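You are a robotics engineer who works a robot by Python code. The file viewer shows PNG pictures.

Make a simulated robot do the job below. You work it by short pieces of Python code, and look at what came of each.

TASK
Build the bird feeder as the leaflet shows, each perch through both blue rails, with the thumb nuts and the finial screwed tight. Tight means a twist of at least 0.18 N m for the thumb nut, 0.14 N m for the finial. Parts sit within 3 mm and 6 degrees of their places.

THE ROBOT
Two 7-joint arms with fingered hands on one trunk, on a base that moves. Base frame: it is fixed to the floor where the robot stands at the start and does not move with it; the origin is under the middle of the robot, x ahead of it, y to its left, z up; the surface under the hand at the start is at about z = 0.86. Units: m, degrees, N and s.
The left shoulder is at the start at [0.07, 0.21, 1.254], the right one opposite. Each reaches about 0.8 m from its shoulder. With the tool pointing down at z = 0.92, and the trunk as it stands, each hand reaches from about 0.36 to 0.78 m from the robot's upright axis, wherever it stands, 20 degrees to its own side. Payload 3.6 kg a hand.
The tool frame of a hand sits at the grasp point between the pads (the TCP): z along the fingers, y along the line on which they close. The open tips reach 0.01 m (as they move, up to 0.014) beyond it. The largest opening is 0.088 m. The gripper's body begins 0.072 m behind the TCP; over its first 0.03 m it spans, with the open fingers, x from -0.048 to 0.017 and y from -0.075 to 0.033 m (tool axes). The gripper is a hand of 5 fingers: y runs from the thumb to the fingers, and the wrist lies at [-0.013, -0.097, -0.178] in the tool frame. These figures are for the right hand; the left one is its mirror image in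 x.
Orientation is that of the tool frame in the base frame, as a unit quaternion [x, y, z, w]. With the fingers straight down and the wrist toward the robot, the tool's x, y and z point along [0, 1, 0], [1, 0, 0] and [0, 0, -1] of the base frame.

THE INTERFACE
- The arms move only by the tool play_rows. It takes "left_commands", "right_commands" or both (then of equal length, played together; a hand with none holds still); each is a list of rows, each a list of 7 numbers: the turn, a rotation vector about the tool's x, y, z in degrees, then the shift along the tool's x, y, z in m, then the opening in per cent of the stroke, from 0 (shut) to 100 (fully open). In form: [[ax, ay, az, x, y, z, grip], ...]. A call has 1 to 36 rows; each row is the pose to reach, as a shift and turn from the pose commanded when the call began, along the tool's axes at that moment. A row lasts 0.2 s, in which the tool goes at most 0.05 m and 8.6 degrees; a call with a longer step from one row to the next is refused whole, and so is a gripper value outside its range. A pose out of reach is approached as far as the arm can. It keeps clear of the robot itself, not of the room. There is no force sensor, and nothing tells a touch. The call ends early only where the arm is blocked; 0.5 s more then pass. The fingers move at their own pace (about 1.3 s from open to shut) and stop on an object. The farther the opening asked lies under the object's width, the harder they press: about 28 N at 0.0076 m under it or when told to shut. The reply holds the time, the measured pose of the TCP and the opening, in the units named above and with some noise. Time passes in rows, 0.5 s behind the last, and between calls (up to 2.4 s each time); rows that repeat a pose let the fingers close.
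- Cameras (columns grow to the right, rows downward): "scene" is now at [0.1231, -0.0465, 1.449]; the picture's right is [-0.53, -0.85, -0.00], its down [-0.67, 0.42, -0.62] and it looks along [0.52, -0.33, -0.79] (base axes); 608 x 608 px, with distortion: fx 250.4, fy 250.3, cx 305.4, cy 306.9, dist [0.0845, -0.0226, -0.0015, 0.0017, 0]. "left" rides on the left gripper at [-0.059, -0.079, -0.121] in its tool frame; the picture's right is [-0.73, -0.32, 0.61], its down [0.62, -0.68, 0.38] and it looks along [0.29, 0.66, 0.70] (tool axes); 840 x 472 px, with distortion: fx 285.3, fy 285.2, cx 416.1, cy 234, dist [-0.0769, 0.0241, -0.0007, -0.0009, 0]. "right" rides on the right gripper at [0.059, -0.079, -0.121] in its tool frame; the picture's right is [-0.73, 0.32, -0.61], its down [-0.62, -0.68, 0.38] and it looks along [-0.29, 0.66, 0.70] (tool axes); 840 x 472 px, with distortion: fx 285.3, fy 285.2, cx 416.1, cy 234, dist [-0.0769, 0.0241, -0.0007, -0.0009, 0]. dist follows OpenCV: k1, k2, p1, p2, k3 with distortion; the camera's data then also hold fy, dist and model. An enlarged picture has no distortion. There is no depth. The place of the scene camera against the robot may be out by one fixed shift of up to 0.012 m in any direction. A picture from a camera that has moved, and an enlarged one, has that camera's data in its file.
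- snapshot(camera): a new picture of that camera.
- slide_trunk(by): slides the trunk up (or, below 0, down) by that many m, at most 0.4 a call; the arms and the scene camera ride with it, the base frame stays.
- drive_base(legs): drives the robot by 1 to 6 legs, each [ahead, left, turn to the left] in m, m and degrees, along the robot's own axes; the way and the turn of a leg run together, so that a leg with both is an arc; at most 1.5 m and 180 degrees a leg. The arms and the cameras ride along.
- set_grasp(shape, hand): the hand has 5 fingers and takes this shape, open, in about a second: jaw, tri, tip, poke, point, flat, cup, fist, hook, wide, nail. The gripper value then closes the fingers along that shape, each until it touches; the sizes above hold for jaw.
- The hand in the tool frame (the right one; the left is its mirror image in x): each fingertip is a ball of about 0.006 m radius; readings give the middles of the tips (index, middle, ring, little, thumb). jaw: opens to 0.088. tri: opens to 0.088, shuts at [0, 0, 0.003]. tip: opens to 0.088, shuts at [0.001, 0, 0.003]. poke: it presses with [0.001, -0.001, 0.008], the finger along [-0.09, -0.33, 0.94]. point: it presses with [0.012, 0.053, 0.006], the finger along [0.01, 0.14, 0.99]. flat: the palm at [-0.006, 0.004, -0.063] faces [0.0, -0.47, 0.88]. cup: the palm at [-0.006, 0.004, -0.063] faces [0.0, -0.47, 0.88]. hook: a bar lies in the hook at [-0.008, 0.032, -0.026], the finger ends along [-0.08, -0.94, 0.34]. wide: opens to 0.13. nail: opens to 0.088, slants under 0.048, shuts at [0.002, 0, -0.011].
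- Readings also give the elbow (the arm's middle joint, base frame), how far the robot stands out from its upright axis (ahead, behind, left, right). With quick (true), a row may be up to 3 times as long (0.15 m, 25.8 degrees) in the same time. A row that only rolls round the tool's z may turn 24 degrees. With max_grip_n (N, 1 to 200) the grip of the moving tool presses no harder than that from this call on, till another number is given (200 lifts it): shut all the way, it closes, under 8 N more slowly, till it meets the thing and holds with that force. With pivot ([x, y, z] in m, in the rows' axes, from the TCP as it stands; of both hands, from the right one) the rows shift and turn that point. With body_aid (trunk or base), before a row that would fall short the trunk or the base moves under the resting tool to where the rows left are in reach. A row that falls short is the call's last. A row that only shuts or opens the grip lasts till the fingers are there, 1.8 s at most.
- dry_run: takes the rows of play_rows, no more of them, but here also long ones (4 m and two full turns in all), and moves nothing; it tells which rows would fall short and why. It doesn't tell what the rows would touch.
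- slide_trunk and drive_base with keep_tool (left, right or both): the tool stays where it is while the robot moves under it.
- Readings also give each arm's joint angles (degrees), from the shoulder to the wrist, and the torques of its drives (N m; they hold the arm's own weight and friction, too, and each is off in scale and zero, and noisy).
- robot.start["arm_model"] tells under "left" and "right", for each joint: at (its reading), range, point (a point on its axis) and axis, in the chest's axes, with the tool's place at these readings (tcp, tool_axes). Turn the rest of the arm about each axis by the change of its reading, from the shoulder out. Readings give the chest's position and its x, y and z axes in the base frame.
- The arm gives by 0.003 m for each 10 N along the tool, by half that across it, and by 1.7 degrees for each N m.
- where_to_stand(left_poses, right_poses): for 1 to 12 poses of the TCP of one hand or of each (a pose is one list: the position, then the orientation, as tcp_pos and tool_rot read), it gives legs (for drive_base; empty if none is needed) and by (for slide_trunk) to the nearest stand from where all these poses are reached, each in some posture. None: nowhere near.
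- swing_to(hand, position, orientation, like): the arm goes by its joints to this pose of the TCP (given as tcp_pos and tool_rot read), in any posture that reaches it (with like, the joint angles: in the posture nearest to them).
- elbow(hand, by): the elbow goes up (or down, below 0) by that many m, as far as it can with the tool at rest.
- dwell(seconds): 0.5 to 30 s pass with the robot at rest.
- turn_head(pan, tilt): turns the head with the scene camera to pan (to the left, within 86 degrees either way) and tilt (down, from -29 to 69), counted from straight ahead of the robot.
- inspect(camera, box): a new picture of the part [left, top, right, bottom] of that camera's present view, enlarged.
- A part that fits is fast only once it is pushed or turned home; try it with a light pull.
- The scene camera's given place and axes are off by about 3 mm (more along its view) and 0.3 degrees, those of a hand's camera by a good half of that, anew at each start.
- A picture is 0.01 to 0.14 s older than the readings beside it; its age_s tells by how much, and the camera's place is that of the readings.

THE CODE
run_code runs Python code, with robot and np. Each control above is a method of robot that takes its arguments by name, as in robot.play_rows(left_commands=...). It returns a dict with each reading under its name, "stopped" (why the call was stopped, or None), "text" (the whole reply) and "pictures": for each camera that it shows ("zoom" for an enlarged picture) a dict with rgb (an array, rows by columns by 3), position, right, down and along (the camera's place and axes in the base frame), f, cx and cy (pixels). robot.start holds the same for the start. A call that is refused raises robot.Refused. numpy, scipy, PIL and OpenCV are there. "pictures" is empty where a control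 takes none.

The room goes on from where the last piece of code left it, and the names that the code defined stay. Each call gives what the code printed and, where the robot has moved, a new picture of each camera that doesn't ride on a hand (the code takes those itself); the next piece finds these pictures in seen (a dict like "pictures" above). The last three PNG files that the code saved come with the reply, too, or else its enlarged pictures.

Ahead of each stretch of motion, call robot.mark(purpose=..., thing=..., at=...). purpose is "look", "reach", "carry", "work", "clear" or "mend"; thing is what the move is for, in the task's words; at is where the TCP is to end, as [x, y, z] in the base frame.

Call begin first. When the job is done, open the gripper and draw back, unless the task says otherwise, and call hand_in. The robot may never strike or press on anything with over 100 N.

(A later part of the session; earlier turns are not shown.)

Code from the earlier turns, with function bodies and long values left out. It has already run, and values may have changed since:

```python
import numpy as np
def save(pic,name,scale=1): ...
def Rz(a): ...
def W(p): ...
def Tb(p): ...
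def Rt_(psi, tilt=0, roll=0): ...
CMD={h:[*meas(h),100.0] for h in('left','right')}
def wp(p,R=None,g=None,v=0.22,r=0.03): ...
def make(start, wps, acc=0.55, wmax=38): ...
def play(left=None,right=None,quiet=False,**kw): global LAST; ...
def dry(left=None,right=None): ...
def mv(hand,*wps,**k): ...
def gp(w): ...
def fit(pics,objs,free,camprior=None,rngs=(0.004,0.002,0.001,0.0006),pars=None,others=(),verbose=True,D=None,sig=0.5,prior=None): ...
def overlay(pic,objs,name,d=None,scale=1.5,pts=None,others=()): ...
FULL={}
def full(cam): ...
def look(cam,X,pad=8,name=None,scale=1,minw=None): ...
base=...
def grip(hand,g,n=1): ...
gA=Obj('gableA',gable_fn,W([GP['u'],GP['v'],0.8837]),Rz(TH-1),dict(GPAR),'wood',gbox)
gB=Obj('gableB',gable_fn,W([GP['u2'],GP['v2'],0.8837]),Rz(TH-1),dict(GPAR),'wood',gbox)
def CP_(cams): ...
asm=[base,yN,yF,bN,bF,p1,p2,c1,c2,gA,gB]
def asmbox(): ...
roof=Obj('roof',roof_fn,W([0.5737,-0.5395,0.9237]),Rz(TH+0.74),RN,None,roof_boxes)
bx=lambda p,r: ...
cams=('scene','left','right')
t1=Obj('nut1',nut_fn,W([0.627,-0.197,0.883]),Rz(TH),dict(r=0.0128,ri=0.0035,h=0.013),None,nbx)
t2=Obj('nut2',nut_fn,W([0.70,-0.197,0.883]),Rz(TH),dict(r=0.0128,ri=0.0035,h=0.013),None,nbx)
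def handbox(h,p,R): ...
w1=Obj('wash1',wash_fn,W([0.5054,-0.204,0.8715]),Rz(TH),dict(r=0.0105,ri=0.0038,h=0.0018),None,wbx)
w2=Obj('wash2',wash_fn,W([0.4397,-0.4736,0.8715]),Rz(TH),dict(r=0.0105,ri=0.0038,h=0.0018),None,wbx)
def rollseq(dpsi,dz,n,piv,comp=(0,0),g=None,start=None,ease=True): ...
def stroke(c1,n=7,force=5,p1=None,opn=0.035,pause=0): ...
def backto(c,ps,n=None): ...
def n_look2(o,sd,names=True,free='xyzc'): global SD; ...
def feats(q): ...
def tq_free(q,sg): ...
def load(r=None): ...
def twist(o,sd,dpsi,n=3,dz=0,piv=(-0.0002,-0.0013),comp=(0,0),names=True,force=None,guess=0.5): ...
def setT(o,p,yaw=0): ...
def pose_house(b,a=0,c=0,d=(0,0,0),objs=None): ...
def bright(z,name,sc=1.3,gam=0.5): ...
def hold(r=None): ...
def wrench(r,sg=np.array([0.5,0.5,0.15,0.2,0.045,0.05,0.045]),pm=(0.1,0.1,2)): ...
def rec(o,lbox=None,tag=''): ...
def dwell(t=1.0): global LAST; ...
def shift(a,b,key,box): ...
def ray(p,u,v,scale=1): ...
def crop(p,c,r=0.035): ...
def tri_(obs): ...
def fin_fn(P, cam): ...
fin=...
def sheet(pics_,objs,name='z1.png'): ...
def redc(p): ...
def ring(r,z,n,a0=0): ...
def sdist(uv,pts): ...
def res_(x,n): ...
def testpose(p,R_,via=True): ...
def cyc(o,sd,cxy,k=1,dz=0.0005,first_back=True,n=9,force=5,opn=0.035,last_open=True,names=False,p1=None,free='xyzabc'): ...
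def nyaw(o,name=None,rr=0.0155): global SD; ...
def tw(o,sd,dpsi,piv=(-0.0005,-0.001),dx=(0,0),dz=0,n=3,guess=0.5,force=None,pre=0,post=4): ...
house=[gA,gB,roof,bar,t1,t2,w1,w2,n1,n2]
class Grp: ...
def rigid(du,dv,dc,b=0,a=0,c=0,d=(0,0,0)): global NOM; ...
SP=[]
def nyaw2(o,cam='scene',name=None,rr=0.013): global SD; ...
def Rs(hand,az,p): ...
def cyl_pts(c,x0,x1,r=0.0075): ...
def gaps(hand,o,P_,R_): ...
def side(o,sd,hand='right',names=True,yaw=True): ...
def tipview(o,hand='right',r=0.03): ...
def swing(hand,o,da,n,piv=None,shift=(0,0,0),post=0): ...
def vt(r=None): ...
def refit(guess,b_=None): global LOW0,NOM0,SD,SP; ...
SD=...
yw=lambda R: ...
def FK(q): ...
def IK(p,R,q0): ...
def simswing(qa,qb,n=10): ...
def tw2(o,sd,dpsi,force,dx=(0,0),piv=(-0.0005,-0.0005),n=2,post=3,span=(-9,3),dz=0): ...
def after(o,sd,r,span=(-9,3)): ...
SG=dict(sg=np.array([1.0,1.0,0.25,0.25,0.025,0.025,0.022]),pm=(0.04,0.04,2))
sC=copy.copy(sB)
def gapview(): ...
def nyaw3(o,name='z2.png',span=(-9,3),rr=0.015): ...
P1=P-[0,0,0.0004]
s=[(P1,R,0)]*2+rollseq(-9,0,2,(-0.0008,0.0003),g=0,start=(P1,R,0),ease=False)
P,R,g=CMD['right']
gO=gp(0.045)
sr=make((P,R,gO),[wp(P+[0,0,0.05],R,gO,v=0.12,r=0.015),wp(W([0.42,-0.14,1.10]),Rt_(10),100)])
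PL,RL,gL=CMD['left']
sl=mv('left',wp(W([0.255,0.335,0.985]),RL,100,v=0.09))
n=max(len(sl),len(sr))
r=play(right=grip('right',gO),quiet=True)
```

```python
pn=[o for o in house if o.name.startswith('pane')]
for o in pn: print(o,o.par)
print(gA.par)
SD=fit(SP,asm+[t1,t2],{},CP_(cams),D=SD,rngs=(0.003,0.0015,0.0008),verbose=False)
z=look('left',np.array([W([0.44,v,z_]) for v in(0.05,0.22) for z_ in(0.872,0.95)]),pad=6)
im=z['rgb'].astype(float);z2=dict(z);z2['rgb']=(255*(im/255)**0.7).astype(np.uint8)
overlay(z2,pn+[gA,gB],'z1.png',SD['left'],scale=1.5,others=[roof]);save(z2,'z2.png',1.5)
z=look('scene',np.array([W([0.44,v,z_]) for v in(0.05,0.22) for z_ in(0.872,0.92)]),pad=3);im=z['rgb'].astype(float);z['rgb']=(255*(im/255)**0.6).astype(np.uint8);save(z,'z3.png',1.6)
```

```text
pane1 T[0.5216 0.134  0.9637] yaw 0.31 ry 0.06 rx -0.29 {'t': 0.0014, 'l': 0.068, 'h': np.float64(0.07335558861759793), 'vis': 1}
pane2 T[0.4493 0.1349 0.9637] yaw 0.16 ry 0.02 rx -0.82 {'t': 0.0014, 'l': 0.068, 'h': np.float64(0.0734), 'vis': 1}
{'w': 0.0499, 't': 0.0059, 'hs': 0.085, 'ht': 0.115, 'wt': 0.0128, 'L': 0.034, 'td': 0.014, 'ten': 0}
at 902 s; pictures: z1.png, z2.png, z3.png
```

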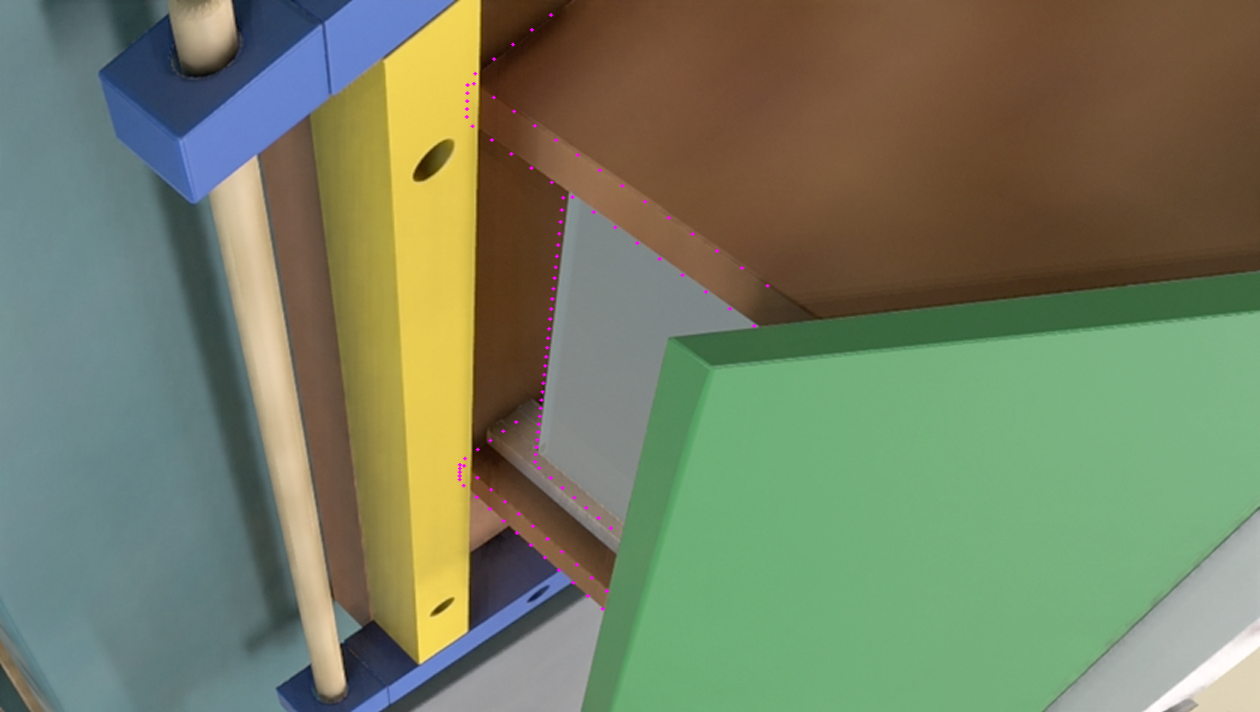

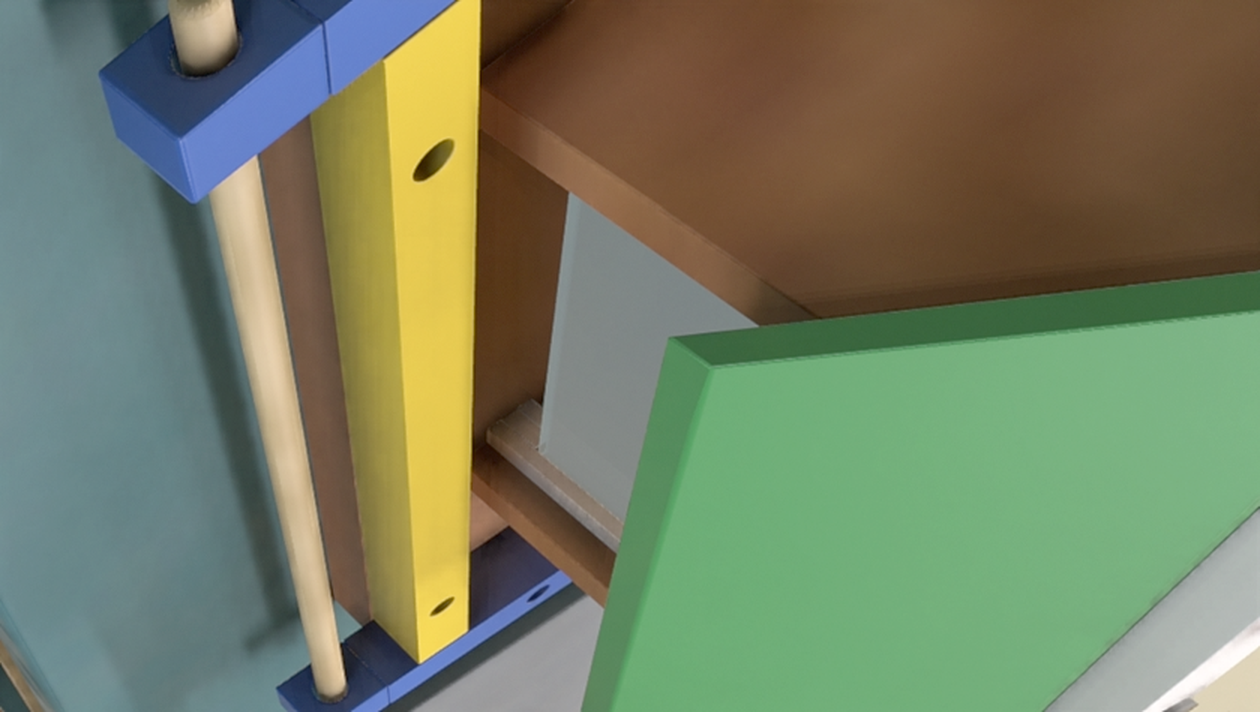

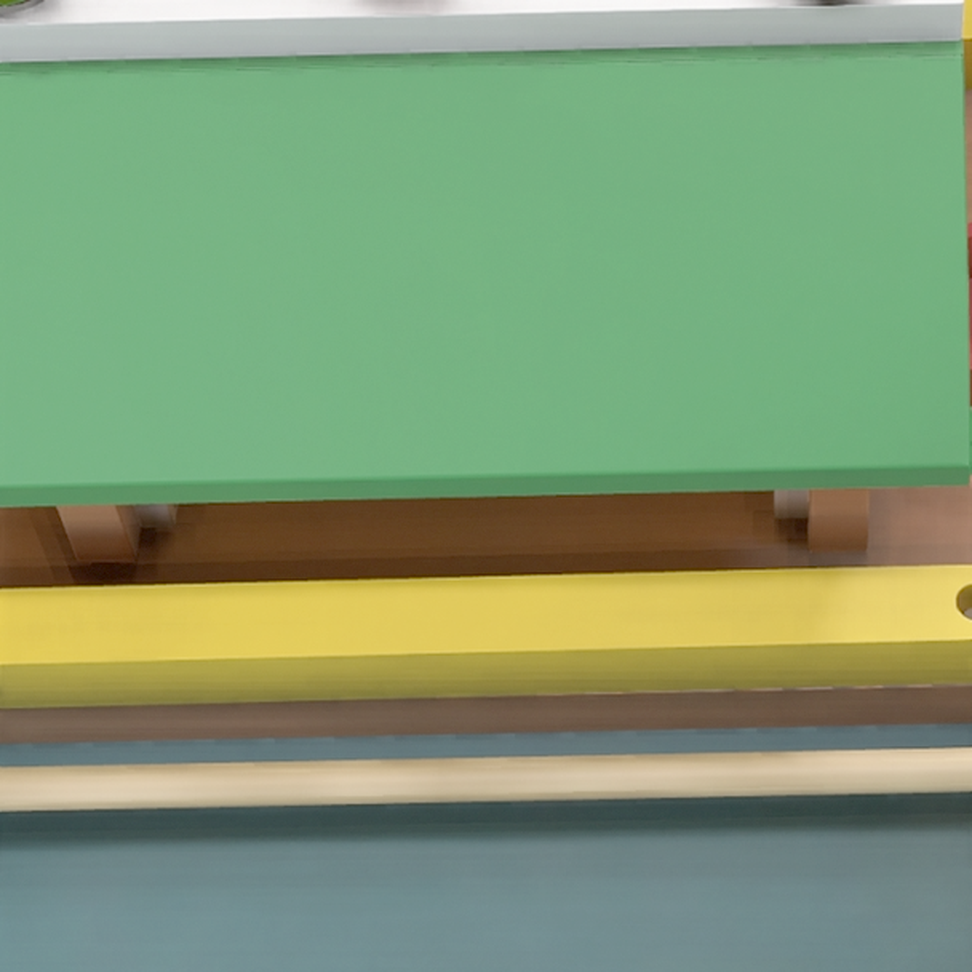

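```python
allp=asm+[t1,t2,fin]
SP=[];b=np.vstack([asmbox(),bx(fin.p,0.02)])
for c in cams:
    full(c);z=look(c,b,pad=10);SP.append((z,c))
for v in(0.26,0.02):
    SP.append((look('scene',bx(W([0.486,v,0.89]),0.06),pad=14),'scene'))
SD=fit(SP,allp,{},CP_(cams),D=SD,rngs=(0.003,0.0015,0.0008),verbose=False)
mov=[o for o in allp if o not in(w1,w2)]
SD=fit(SP,allp,{o:'xyzc' if o not in(t1,t2,fin) and not o.name.startswith('cup') else 'xyz' for o in mov},CP_(cams),D=SD,rngs=(0.0015,0.001,0.0006),verbose=False,prior={o:[.003,.003,.002,2,2,2] for o in mov})
for o in allp: print(o.name,(base.R.T@(o.p-base.p)*1000).round(1),'yaw',round(float((yw(o.R)-yw(base.R)+45)%90-45),1))
for j in range(3): overlay(SP[j][0],allp,f'z{j+1}.png',SD[SP[j][1]],scale=1.5)
```

```text
base [0. 0. 0.] yaw 0.0
yN [72.6  0.  20. ] yaw -0.3
yF [-71.7   0.1  19.5] yaw 0.1
bN [  1.  141.8  19.8] yaw -0.1
bF [   0.2 -141.9   19.5] yaw 0.0
p1 [102.9  -1.2   9.5] yaw -0.6
p2 [-100.6    0.4    8.6] yaw -0.2
cup1 [   0.2 -112.    -0.7] yaw -0.1
cup2 [ -0.2 112.3  -0.1] yaw -0.2
gableA [ 0.9 74.9 -0.3] yaw -0.8
gableB [ -0.4 -74.5  -0.2] yaw -0.8
roof [  0.1   1.1 122.8] yaw -0.0
bar [  0.2   1.3 134.7] yaw 0.2
wash1 [  0.3  73.9 136.9] yaw -0.1
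wash2 [ -1.2 -75.6 136.9] yaw -0.1
nut1 [  0.1  74.9 151.3] yaw -36.1
nut2 [ -0.9 -74.6 151. ] yaw 29.9
finial [  0.    1.3 165.2] yaw 35.8
at 902 s; pictures: z1.png, z2.png, z3.png
```

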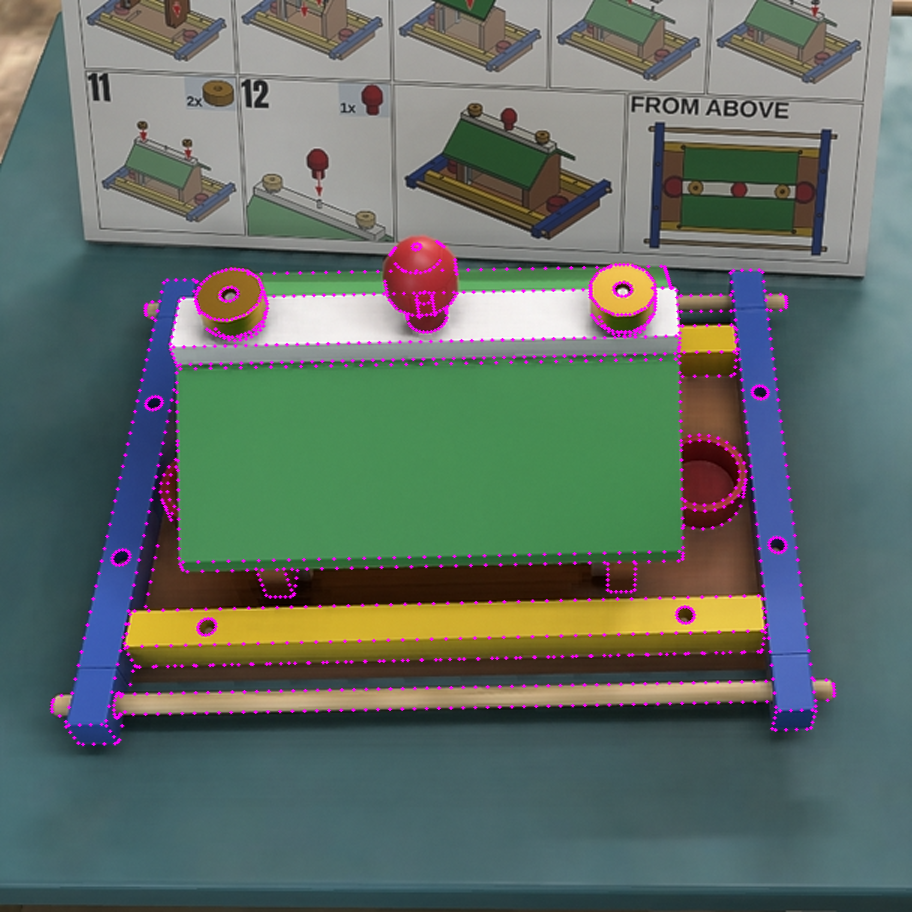

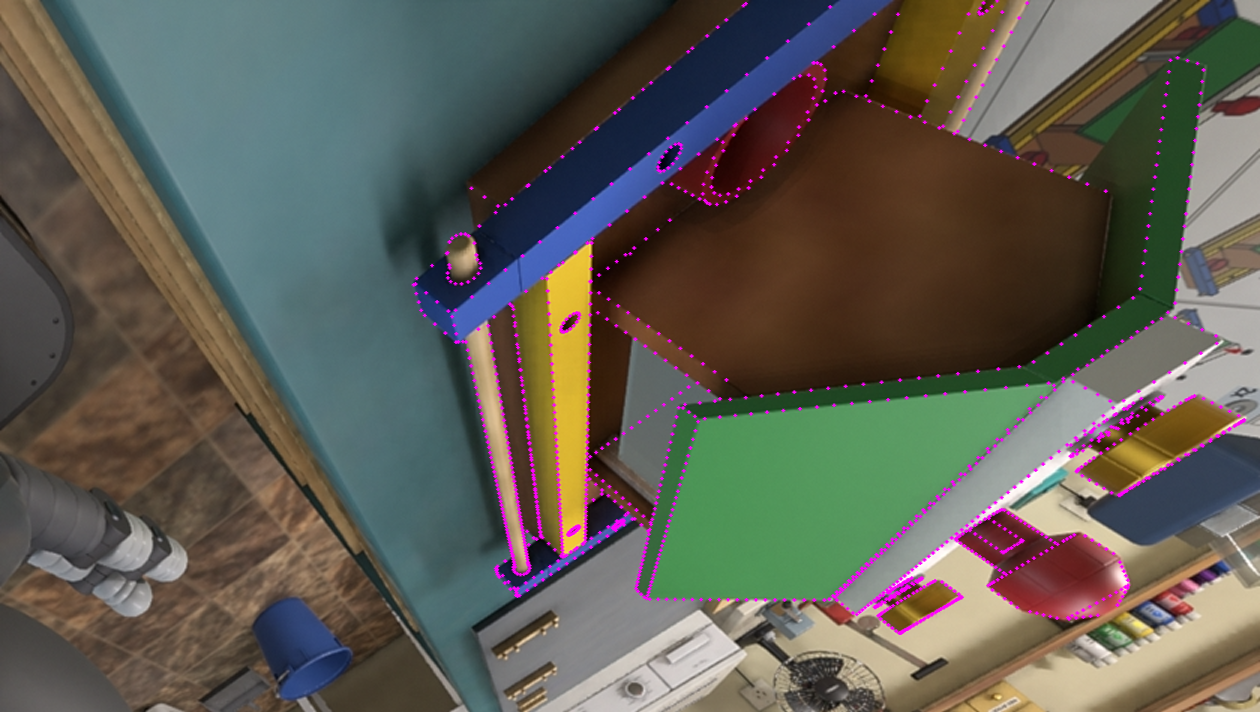

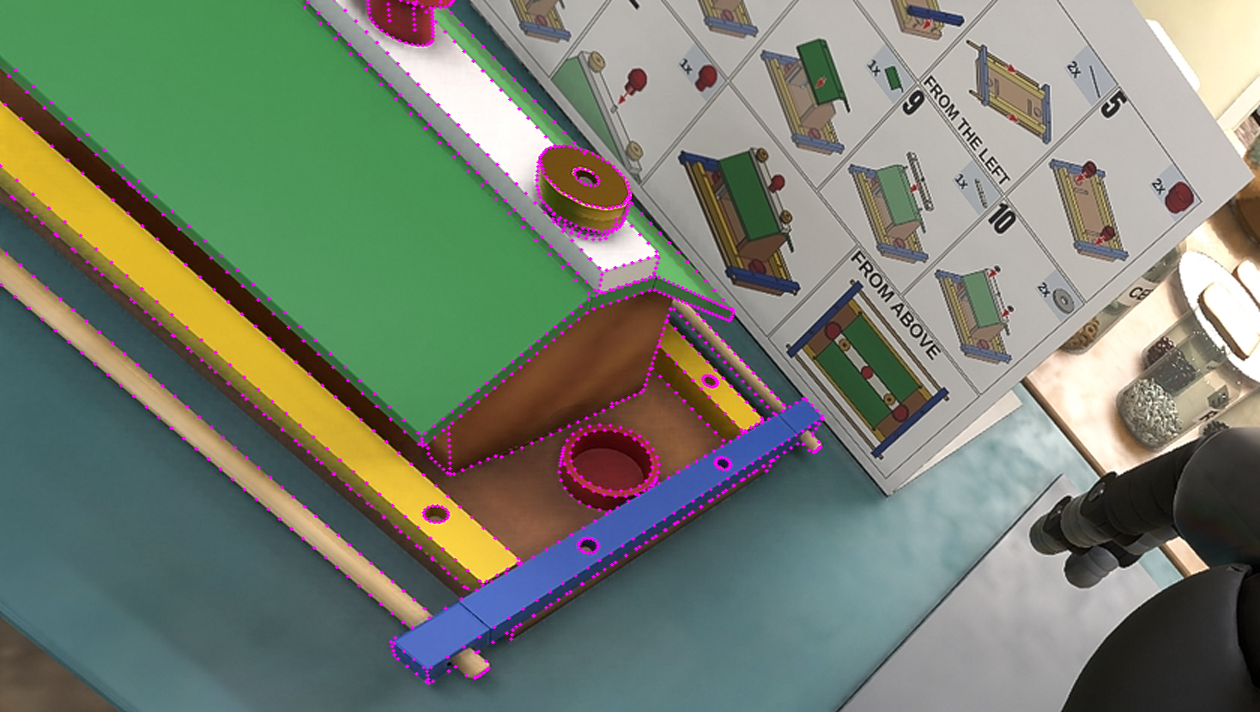

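Request:
hand_in()

```text
Handed in.
```

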